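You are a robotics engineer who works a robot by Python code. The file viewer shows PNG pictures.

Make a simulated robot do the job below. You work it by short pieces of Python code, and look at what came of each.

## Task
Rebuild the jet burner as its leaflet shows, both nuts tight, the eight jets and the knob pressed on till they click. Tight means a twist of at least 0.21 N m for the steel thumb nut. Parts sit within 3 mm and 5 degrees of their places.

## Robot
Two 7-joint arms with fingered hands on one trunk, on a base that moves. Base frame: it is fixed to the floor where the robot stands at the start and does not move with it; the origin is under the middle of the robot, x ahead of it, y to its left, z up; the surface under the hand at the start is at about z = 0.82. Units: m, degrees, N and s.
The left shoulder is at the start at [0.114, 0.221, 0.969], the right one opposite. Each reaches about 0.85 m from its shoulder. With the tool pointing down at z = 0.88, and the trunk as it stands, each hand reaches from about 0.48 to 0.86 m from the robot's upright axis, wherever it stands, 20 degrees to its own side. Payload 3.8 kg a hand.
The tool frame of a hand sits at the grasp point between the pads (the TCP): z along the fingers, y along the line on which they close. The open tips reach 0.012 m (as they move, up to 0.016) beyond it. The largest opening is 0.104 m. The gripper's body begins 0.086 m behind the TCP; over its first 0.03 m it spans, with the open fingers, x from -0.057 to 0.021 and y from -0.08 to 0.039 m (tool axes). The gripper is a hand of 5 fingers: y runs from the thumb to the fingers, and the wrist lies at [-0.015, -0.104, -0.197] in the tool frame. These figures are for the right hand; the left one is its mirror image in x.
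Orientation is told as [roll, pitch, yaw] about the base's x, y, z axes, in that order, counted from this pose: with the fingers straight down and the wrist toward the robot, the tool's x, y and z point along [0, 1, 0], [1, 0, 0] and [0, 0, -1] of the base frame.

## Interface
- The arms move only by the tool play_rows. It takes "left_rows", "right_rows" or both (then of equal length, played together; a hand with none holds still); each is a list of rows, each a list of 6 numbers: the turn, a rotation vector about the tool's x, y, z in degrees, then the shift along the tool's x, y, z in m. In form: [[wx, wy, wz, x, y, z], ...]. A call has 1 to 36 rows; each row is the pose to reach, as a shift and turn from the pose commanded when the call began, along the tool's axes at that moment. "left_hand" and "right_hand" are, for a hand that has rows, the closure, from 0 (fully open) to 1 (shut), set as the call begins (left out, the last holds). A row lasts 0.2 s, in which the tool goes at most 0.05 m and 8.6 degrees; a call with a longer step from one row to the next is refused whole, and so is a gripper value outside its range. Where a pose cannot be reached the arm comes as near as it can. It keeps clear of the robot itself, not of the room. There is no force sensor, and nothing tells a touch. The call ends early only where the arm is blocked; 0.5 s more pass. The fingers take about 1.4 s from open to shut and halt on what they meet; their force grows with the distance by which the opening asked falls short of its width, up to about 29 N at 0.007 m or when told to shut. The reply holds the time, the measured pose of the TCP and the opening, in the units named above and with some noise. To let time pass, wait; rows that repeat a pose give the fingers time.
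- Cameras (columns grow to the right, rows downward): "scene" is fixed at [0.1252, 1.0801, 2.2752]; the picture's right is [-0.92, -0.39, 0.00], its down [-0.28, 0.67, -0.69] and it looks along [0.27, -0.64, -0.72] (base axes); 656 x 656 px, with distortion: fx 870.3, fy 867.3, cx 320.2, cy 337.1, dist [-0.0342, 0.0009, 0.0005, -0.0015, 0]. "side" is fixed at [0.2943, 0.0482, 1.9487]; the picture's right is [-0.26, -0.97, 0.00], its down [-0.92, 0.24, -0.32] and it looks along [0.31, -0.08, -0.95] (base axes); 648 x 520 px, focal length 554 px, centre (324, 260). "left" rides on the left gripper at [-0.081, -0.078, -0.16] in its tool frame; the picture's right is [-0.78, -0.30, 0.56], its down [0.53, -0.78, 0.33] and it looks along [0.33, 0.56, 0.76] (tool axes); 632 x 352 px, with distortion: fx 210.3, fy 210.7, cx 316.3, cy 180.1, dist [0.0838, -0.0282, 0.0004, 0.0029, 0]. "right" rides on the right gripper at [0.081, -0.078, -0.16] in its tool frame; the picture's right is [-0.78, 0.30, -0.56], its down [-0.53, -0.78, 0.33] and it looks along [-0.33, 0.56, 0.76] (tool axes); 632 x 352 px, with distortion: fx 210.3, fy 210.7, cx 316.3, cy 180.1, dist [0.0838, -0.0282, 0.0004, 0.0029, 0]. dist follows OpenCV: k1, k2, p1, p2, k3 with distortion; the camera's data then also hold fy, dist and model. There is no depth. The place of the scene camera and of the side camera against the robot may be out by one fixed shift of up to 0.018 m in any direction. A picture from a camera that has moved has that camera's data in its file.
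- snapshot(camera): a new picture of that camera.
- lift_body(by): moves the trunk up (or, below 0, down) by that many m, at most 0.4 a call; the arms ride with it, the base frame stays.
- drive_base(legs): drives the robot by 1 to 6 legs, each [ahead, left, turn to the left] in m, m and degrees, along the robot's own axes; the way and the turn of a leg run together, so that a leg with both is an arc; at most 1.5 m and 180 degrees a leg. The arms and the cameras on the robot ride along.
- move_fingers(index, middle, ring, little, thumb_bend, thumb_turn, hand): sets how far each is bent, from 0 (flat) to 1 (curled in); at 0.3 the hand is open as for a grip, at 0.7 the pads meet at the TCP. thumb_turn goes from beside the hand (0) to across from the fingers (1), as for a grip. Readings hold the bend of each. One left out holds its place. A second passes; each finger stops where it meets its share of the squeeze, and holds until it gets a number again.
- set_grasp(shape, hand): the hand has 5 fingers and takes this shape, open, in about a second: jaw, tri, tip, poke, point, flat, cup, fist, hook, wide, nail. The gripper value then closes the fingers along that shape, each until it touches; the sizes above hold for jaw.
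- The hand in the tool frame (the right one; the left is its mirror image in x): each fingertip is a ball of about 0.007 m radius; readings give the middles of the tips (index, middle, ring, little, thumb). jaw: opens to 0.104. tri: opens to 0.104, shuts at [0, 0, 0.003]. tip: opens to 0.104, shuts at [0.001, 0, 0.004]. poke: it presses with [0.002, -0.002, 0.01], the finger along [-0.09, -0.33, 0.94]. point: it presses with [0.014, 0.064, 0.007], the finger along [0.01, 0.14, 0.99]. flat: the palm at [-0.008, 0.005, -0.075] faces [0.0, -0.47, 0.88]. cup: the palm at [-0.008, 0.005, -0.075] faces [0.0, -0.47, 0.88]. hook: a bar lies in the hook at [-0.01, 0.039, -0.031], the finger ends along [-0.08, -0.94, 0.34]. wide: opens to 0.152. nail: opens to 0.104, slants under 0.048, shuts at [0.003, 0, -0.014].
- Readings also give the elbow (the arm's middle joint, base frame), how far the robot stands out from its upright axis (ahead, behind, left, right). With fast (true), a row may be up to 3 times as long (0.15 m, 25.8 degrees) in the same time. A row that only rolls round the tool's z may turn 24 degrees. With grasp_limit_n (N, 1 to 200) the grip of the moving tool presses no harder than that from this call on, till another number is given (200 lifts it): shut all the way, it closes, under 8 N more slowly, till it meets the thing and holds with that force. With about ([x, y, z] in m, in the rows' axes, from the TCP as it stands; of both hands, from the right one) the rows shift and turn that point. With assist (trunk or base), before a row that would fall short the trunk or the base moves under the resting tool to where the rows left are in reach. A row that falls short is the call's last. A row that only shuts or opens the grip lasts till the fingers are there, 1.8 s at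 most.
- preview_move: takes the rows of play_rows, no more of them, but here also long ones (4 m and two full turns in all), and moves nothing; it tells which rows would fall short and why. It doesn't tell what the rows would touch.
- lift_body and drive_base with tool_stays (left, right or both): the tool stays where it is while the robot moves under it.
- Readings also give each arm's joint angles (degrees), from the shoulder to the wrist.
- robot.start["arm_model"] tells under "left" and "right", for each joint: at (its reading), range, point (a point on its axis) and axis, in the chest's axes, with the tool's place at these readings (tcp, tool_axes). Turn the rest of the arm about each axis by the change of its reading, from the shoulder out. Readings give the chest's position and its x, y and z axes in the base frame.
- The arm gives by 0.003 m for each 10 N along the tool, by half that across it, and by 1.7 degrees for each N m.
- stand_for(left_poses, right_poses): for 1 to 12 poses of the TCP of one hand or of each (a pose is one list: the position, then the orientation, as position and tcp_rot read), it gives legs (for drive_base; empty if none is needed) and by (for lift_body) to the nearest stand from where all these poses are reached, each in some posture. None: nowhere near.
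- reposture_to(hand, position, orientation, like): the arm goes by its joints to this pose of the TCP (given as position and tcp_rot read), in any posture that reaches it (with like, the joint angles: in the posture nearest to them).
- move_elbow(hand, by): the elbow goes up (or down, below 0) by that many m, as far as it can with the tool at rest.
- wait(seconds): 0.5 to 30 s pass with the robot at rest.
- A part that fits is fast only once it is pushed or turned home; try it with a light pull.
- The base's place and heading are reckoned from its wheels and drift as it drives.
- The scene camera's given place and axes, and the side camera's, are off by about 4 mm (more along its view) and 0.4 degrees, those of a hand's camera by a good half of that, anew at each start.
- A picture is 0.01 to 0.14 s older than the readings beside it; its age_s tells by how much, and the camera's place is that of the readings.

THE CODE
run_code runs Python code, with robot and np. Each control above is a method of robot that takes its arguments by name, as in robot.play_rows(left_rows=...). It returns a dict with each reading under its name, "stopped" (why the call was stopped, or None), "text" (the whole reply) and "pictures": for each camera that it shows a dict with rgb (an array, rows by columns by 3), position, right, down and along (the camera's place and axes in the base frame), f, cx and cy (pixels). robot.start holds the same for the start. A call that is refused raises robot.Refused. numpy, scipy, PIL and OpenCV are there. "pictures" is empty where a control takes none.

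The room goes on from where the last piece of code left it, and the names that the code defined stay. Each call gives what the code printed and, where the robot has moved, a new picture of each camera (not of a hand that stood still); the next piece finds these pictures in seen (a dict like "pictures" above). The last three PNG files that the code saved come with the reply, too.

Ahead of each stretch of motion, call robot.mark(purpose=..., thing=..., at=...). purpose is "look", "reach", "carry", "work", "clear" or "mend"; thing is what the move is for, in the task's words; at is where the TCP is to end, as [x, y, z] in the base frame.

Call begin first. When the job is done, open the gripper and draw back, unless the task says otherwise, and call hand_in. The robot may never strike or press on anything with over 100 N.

Request:
begin()

```text
The code runs in /workdir/runs/start0.
time: 0.0
left_position: [0.5482, 0.0726, 1.0894]
left_tcp_rot: [0.0, -0.1, 0.0]
left_width: 0.1038
left_shape: jaw
left_bend: [0.3, 0.3, 0.3, 0.3, 0.3, 0.97]
left_fingertips: [[-0.0063, 0.0578, 0.0029], [0.0108, 0.0587, 0.0035], [0.028, 0.0605, 0.0004], [0.0429, 0.0569, -0.0191], [0.0, -0.059, 0.0019]]
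left_joint angles: [129.1, 25.2, -55.3, 91.2, 71.0, -115.2, 56.3]
left_elbow: [0.3689, 0.3211, 1.0664]
right_position: [0.5208, -0.3219, 1.0907]
right_tcp_rot: [0.0, 0.1, 0.0]
right_width: 0.1037
right_shape: jaw
right_bend: [0.3, 0.3, 0.3, 0.3, 0.3, 0.97]
right_fingertips: [[0.0068, 0.0572, 0.0036], [-0.0108, 0.0588, 0.0034], [-0.0279, 0.0592, -0.0001], [-0.0435, 0.0568, -0.0195], [0.0003, -0.0589, 0.0016]]
right_joint angles: [120.0, 58.6, -40.9, 97.6, 77.5, -115.2, 29.8]
right_elbow: [0.2793, -0.4599, 1.0143]
trunk travel left (down, up): [-0.075, 0.381]
robot x, y, heading: [-0.0019, -0.0006, 0.1]
stands out: [0.625, 0.316, 0.401, 0.537]
chest position: [0.0785, 0.0011, 0.9832]
chest axes: [[0.9294, 0.0, -0.369], [0.0, 1.0, 0.0001], [0.369, -0.0001, 0.9294]]
at 0 s; pictures: scene, right, left, side
```

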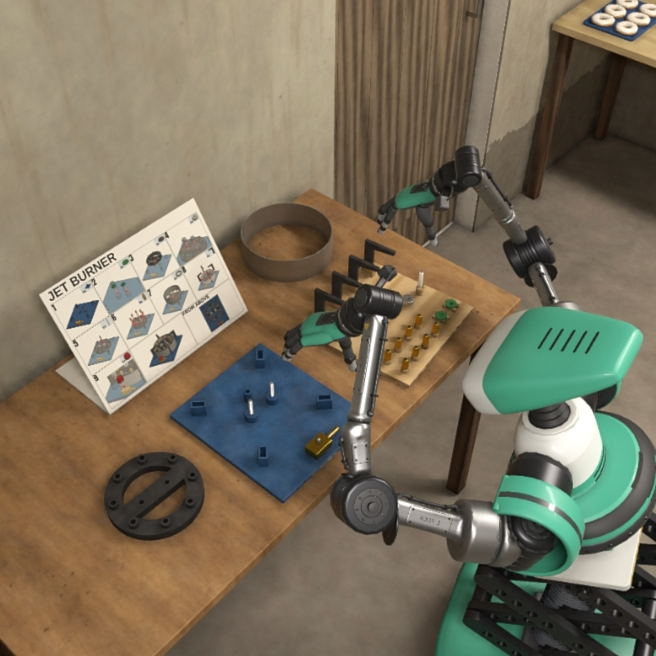

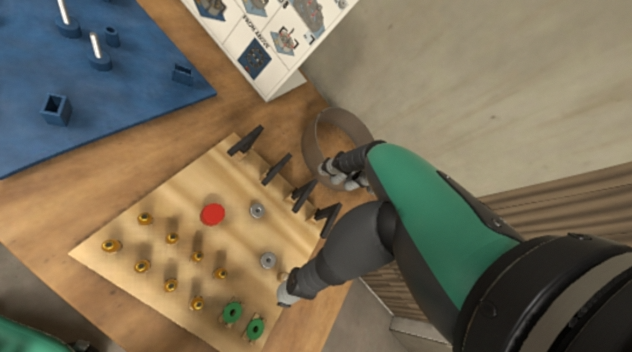

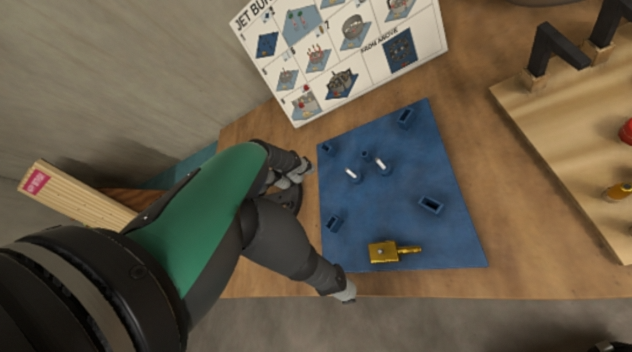

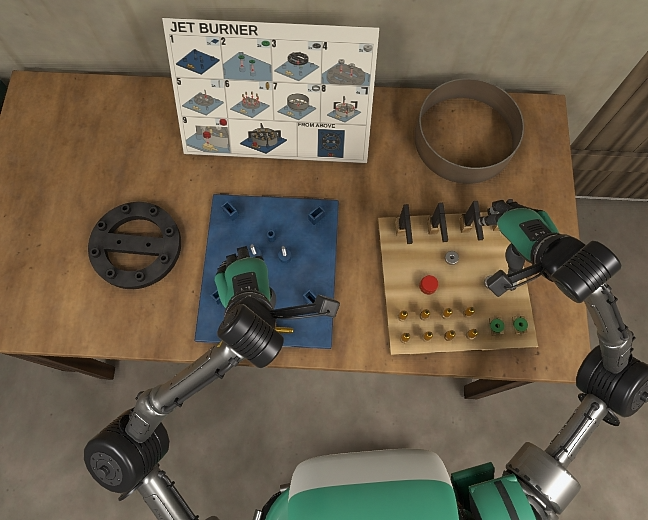

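```python
import numpy as np, cv2, os
from PIL import Image
print(robot.start.keys())
print(robot.start['text'] if 'text' in robot.start else '')
P=robot.start['pictures']
for k,v in P.items():
    print(k,{a:(b if a!='rgb' else b.shape) for a,b in v.items()})
print(robot.start['arm_model'])
def crop(img,x0,y0,x1,y1,s,name):
    im=Image.fromarray(img[y0:y1,x0:x1]).resize((int((x1-x0)*s),int((y1-y0)*s)),Image.BICUBIC); im.save(name)
crop(P['side']['rgb'],155,10,385,170,6,'a.png')
crop(P['scene']['rgb'],30,190,260,420,5,'b.png')
crop(P['left']['rgb'],220,0,460,135,6,'c.png')
print(os.getcwd(),os.listdir('.'))
```

```text
dict_keys(['stopped', 'text', 'time', 'left_position', 'left_tcp_rot', 'left_width', 'left_shape', 'left_bend', 'left_fingertips', 'left_joint angles', 'left_elbow', 'right_position', 'right_tcp_rot', 'right_width', 'right_shape', 'right_bend', 'right_fingertips', 'right_joint angles', 'right_elbow', 'trunk travel left (down, up)', 'robot x, y, heading', 'stands out', 'chest position', 'chest axes', 'pictures', 'arm_model'])
time: 0.0
left_position: [0.5482, 0.0726, 1.0894]
left_tcp_rot: [0.0, -0.1, 0.0]
left_width: 0.1038
left_shape: jaw
left_bend: [0.3, 0.3, 0.3, 0.3, 0.3, 0.97]
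left_fingertips: [[-0.0063, 0.0578, 0.0029], [0.0108, 0.0587, 0.0035], [0.028, 0.0605, 0.0004], [0.0429, 0.0569, -0.0191], [0.0, -0.059, 0.0019]]
left_joint angles: [129.1, 25.2, -55.3, 91.2, 71.0, -115.2, 56.3]
left_elbow: [0.3689, 0.3211, 1.0664]
right_position: [0.5208, -0.3219, 1.0907]
right_tcp_rot: [0.0, 0.1, 0.0]
right_width: 0.1037
right_shape: jaw
right_bend: [0.3, 0.3, 0.3, 0.3, 0.3, 0.97]
right_fingertips: [[0.0068, 0.0572, 0.0036], [-0.0108, 0.0588, 0.0034], [-0.0279, 0.0592, -0.0001], [-0.0435, 0.0568, -0.0195], [0.0003, -0.0589, 0.0016]]
right_joint angles: [120.0, 58.6, -40.9, 97.6, 77.5, -115.2, 29.8]
right_elbow: [0.2793, -0.4599, 1.0143]
trunk travel left (down, up): [-0.075, 0.381]
robot x, y, heading: [-0.0019, -0.0006, 0.1]
stands out: [0.625, 0.316, 0.401, 0.537]
chest position: [0.0785, 0.0011, 0.9832]
chest axes: [[0.9294, 0.0, -0.369], [0.0, 1.0, 0.0001], [0.369, -0.0001, 0.9294]]
scene {'position': array([0.1252, 1.0801, 2.2752]), 'right': array([-0.9202, -0.3915,  0.    ]), 'down': array([-0.2832,  0.6658, -0.6903]), 'along': array([ 0.2702, -0.6352, -0.7235]), 'f': 870.3, 'cx': 320.2, 'cy': 337.1, 'fy': 867.3, 'dist': array([-0.0342,  0.0009,  0.0005, -0.0015,  0.    ]), 'model': 'radial', 'age_s': 0.09, 'rgb': (656, 656, 3)}
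right {'position': array([ 0.4418, -0.2421,  1.2489]), 'right': array([ 0.2976, -0.7764,  0.5555]), 'down': array([-0.7768, -0.5352, -0.3319]), 'along': array([ 0.555 , -0.3327, -0.7624]), 'f': 210.3, 'cx': 316.3, 'cy': 180.1, 'fy': 210.7, 'dist': array([ 0.0838, -0.0282,  0.0004,  0.0029,  0.    ]), 'model': 'radial', 'age_s': 0.08, 'rgb': (352, 632, 3)}
left {'position': array([ 0.4714, -0.0071,  1.2484]), 'right': array([-0.2958, -0.7751, -0.5583]), 'down': array([-0.7775,  0.5349, -0.3305]), 'along': array([ 0.5549,  0.3363, -0.761 ]), 'f': 210.3, 'cx': 316.3, 'cy': 180.1, 'fy': 210.7, 'dist': array([ 0.0838, -0.0282,  0.0004,  0.0029,  0.    ]), 'model': 'radial', 'age_s': 0.092, 'rgb': (352, 632, 3)}
side {'position': array([0.2943, 0.0482, 1.9487]), 'right': array([-0.2555, -0.9668,  0.    ]), 'down': array([-0.9174,  0.2424, -0.3158]), 'along': array([ 0.3053, -0.0807, -0.9488]), 'f': 554.5, 'cx': 324.0, 'cy': 260.0, 'age_s': 0.096, 'rgb': (520, 648, 3)}
{'left': {'at': [129.07, 25.18, -55.34, 91.18, 71.01, -115.17, 56.29], 'range': [[-66.0, 170.0], [-23.0, 147.0], [-147.0, 147.0], [2.0, 144.0], [-164.0, 164.0], [-115.0, 115.0], [-172.0, 172.0]], 'point': [[0.0395, 0.1521, 0.0001], [0.0396, 0.2212, 0.0001], [0.1011, 0.2584, 0.0501], [0.2421, 0.3234, 0.1864], [0.2522, 0.2565, 0.2719], [0.2296, 0.0886, 0.4169], [0.2765, 0.0886, 0.3883]], 'axis': [[0.0, -1.0, 0.0001], [-0.6306, 0.0001, 0.7761], [-0.7024, -0.4255, -0.5706], [0.7064, -0.5147, -0.4858], [0.1014, 0.7529, -0.6502], [-0.4325, -0.5552, -0.7104], [-0.854, -0.0005, 0.5203]], 'slides': [False, False, False, False, False, False, False], 'tcp': [0.3994, 0.0737, 0.2721], 'tool_axes': [[-0.0005, 1.0, 0.0], [0.9295, 0.0005, 0.3689], [0.3689, 0.0002, -0.9295]]}, 'right': {'at': [119.97, 58.59, -40.87, 97.55, 77.5,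 -115.17, 29.83], 'range': [[-66.0, 170.0], [-23.0, 147.0], [-147.0, 147.0], [2.0, 144.0], [-164.0, 164.0], [-115.0, 115.0], [-172.0, 172.0]], 'point': [[0.0395, -0.152, 0.0002], [0.0395, -0.221, 0.0002], [0.0791, -0.2958, 0.023], [0.1745, -0.4602, 0.1039], [0.1929, -0.4366, 0.2087], [0.203, -0.3362, 0.4076], [0.25, -0.3362, 0.379]], 'axis': [[0.0, -1.0, 0.0001], [0.4998, -0.0001, -0.8661], [0.4514, -0.8534, 0.2605], [-0.886, -0.3941, 0.2441], [0.0454, 0.4503, 0.8917], [0.2587, -0.8675, 0.4249], [0.854, -0.0001, -0.5203]], 'slides': [False, False, False, False, False, False, False], 'tcp': [0.3729, -0.3212, 0.2628], 'tool_axes': [[0.0001, 1.0, -0.0001], [0.9295, -0.0001, 0.3689], [0.3689, -0.0001, -0.9295]]}}
/workdir/runs/start0 ['now.json', '.link', '.new', 'a.png', '.mark', 'c.png', '.shown', 'printed.txt', 'pics', 'b.png']
at 0 s; pictures: a.png, b.png, c.png
```

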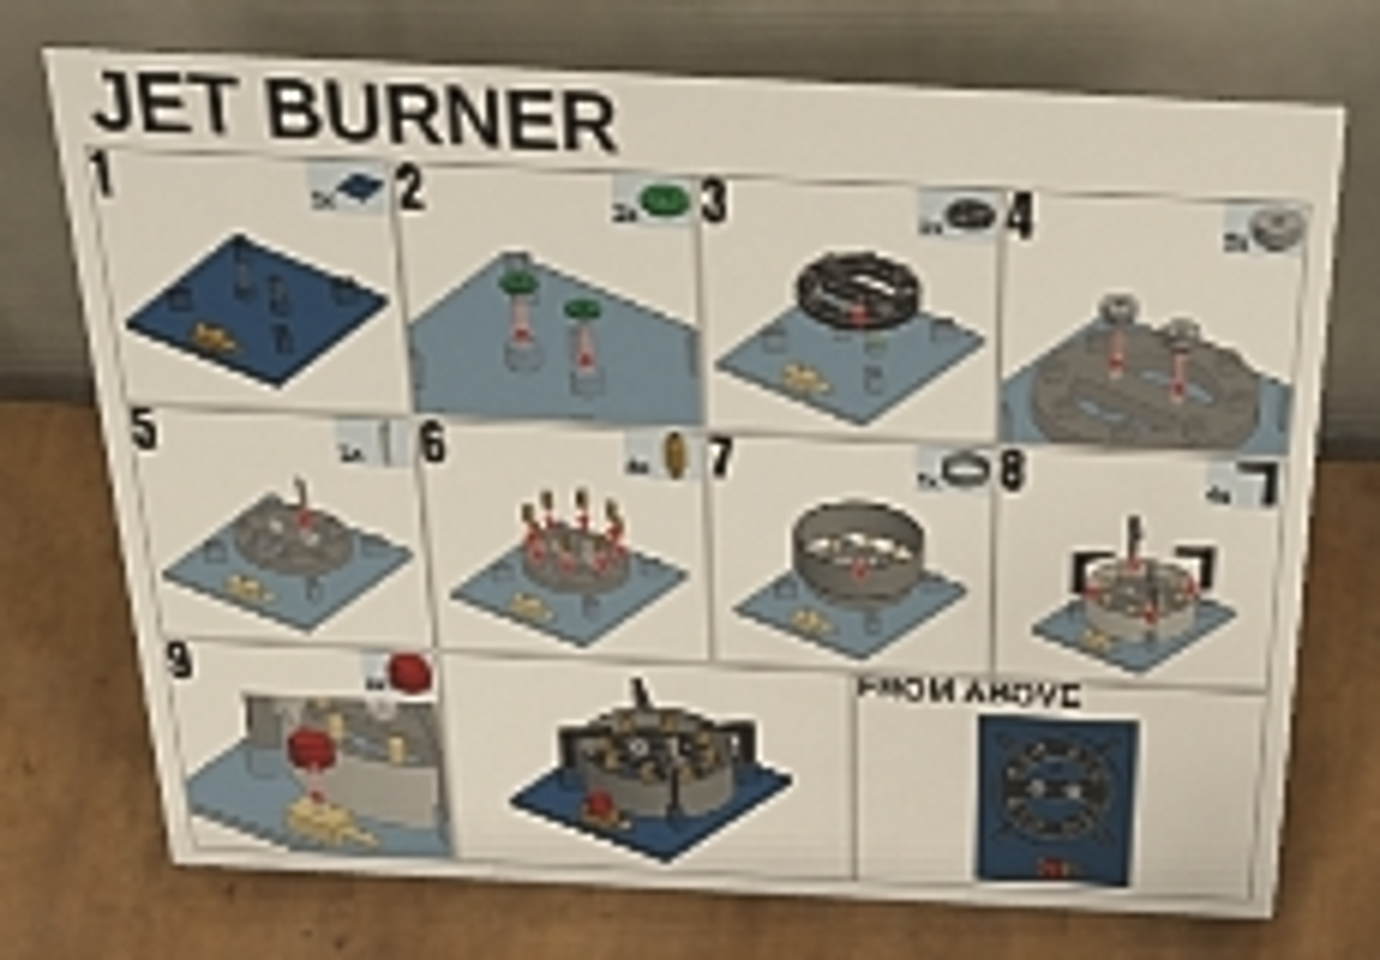

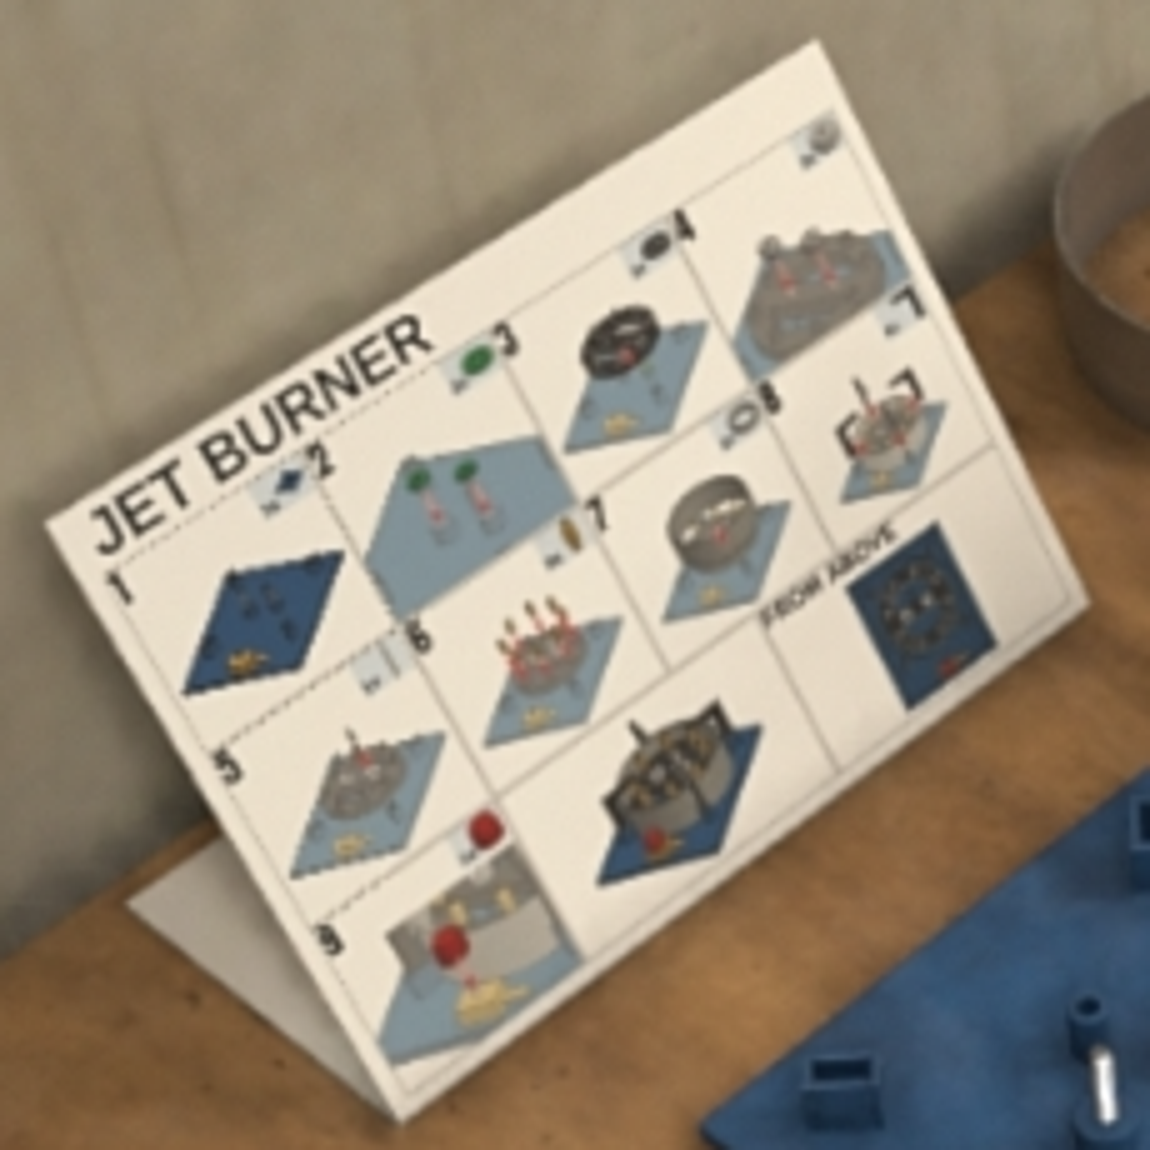

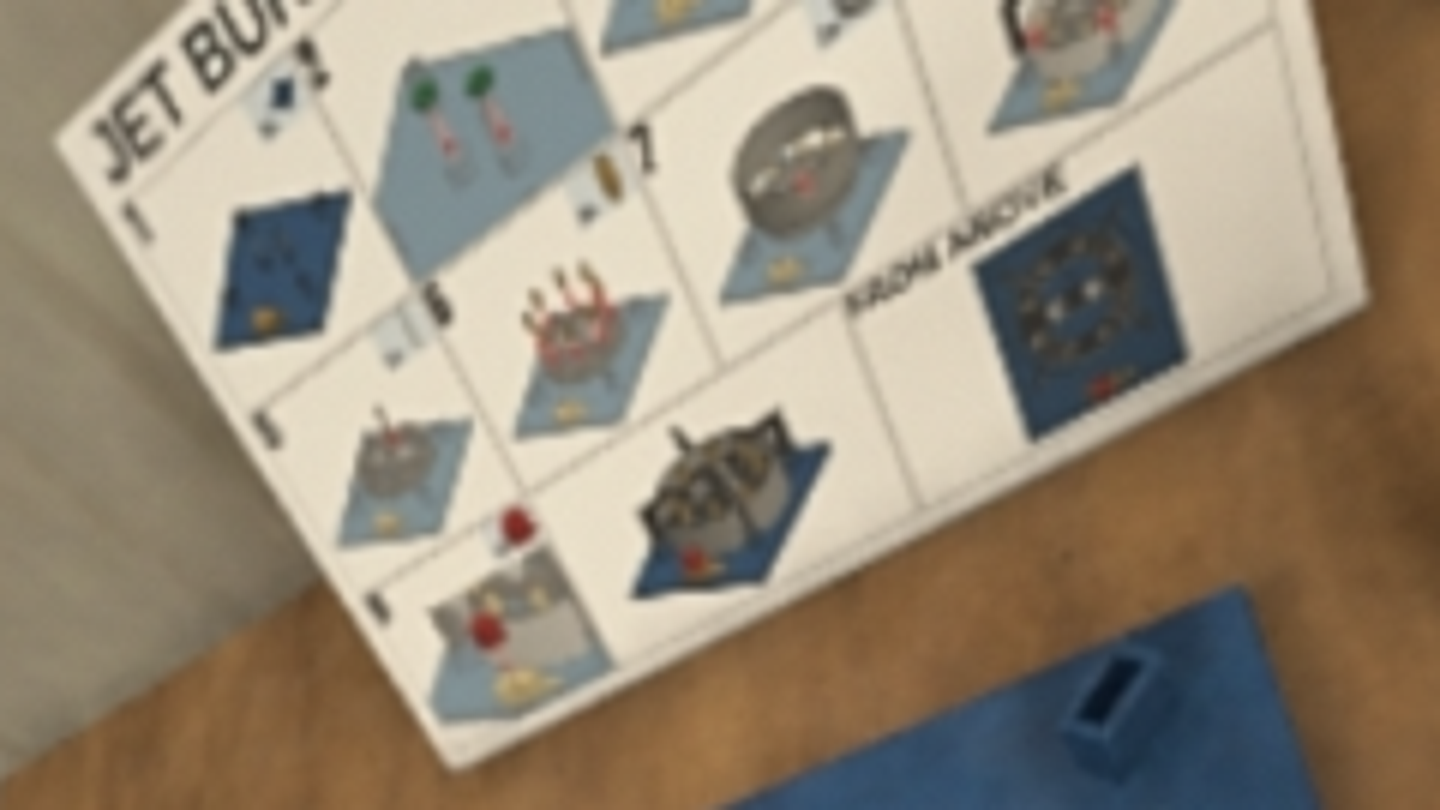

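```python
import time
def snap(cam,n=1):
    ims=[];
    for i in range(n):
        r=robot.snapshot(camera=cam); p=r['pictures'][cam]; ims.append(p['rgb'].astype(np.float32))
    p=dict(p); p['rgb']=np.clip(np.mean(ims,0)+0.5,0,255).astype(np.uint8); p['f32']=np.mean(ims,0); return p
t=time.time()
S0={c:snap(c,8) for c in ['side','scene','left','right']}
print(time.time()-t)
crop(S0['side']['rgb'],370,190,550,365,7,'a.png')
crop(S0['scene']['rgb'],300,230,490,400,7,'b.png')
crop(S0['right']['rgb'],60,110,360,352,5,'c.png')
```

```text
13.989149570465088
at 0 s; pictures: a.png, b.png, c.png
```

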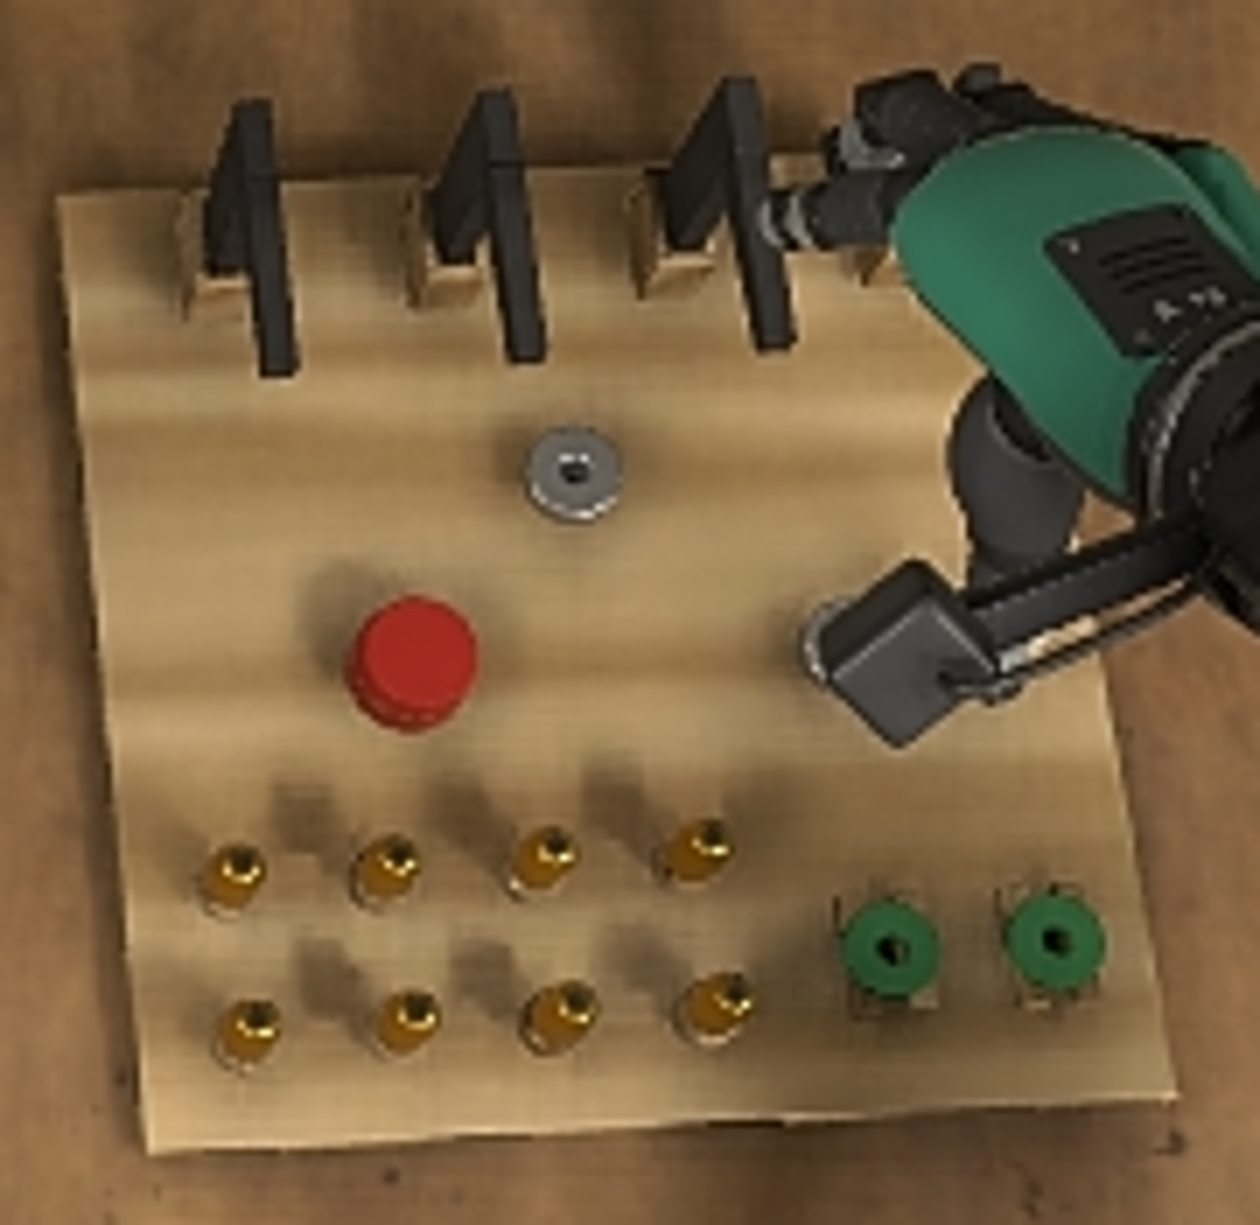

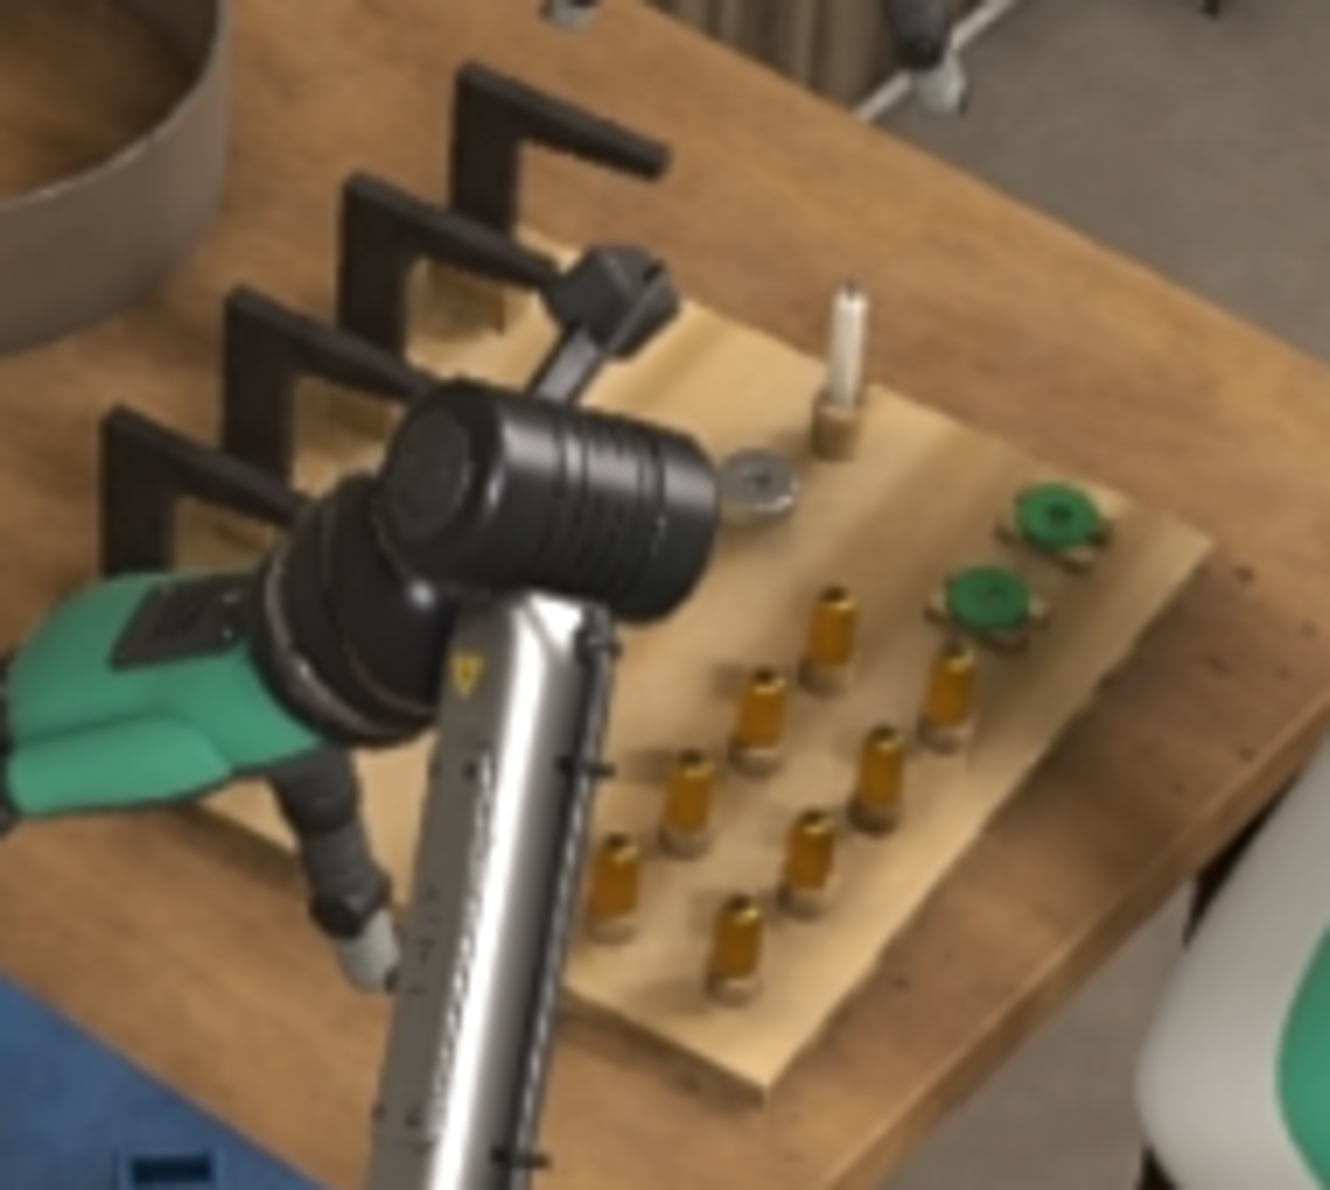

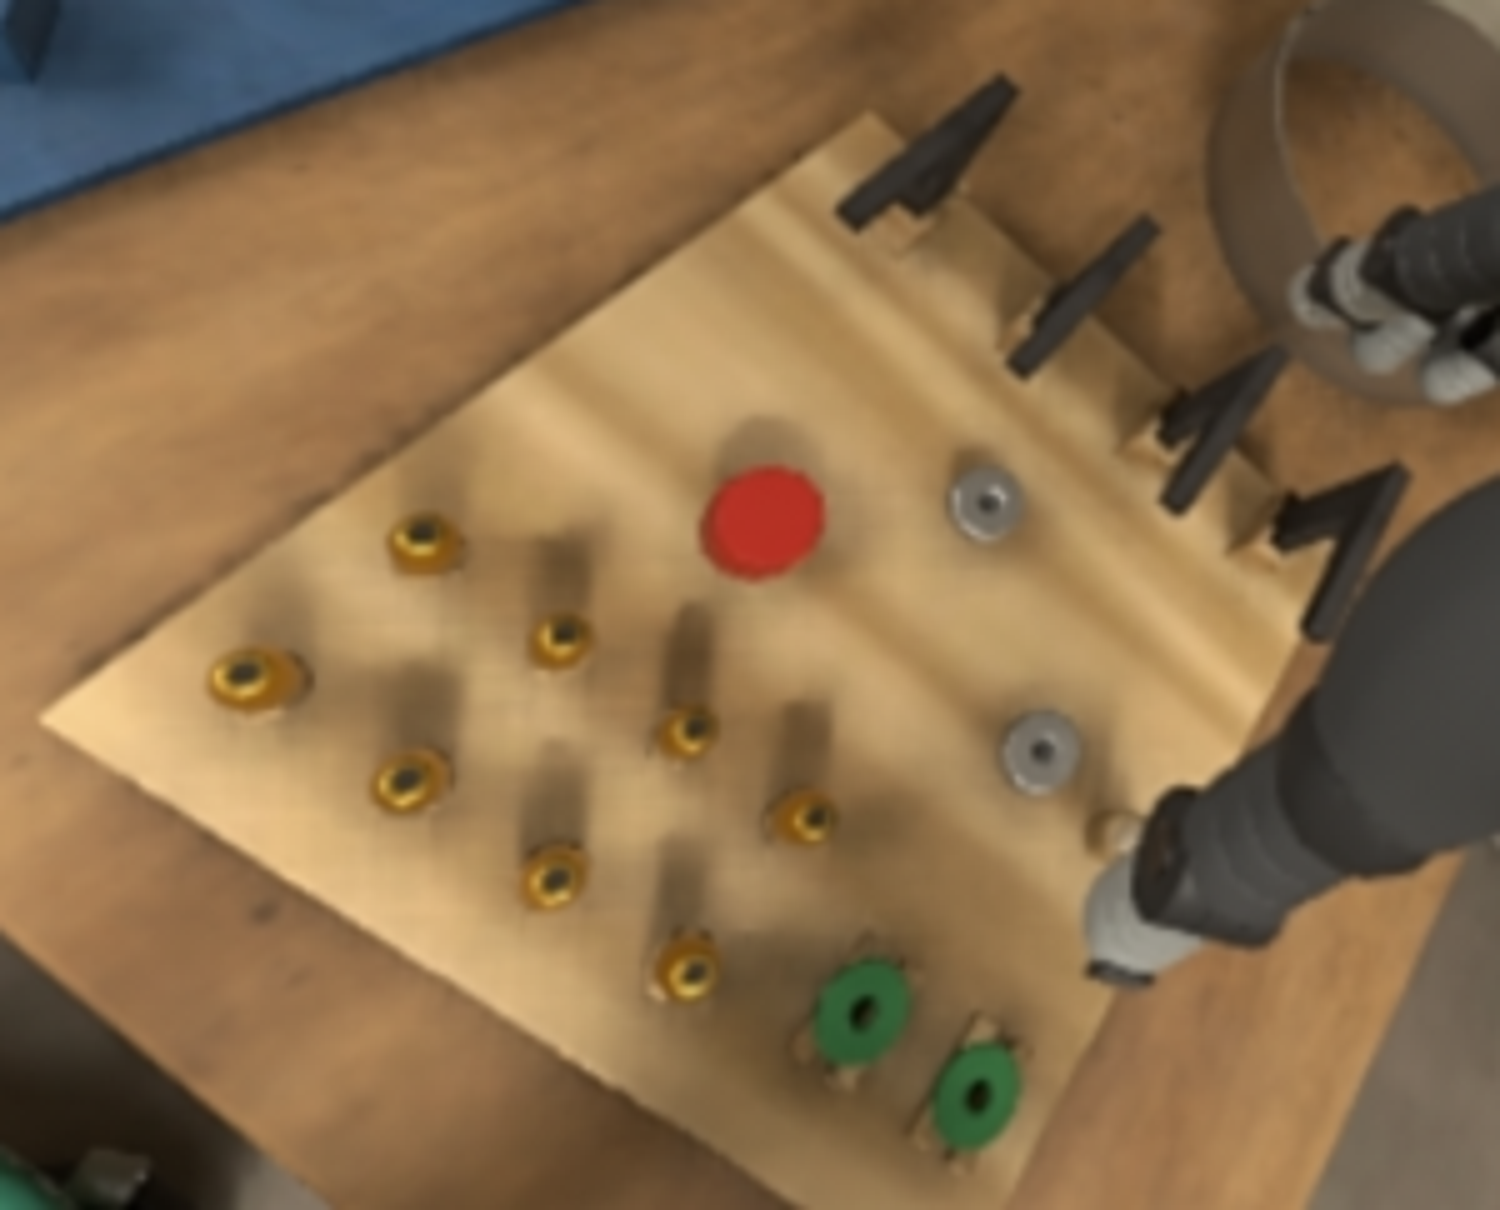

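```python
crop(S0['side']['rgb'],80,185,350,355,5,'a.png')
crop(S0['scene']['rgb'],95,335,365,550,5,'b.png')
crop(S0['left']['rgb'],290,90,500,280,6,'c.png')
```

```text
at 0 s; pictures: a.png, b.png, c.png
```

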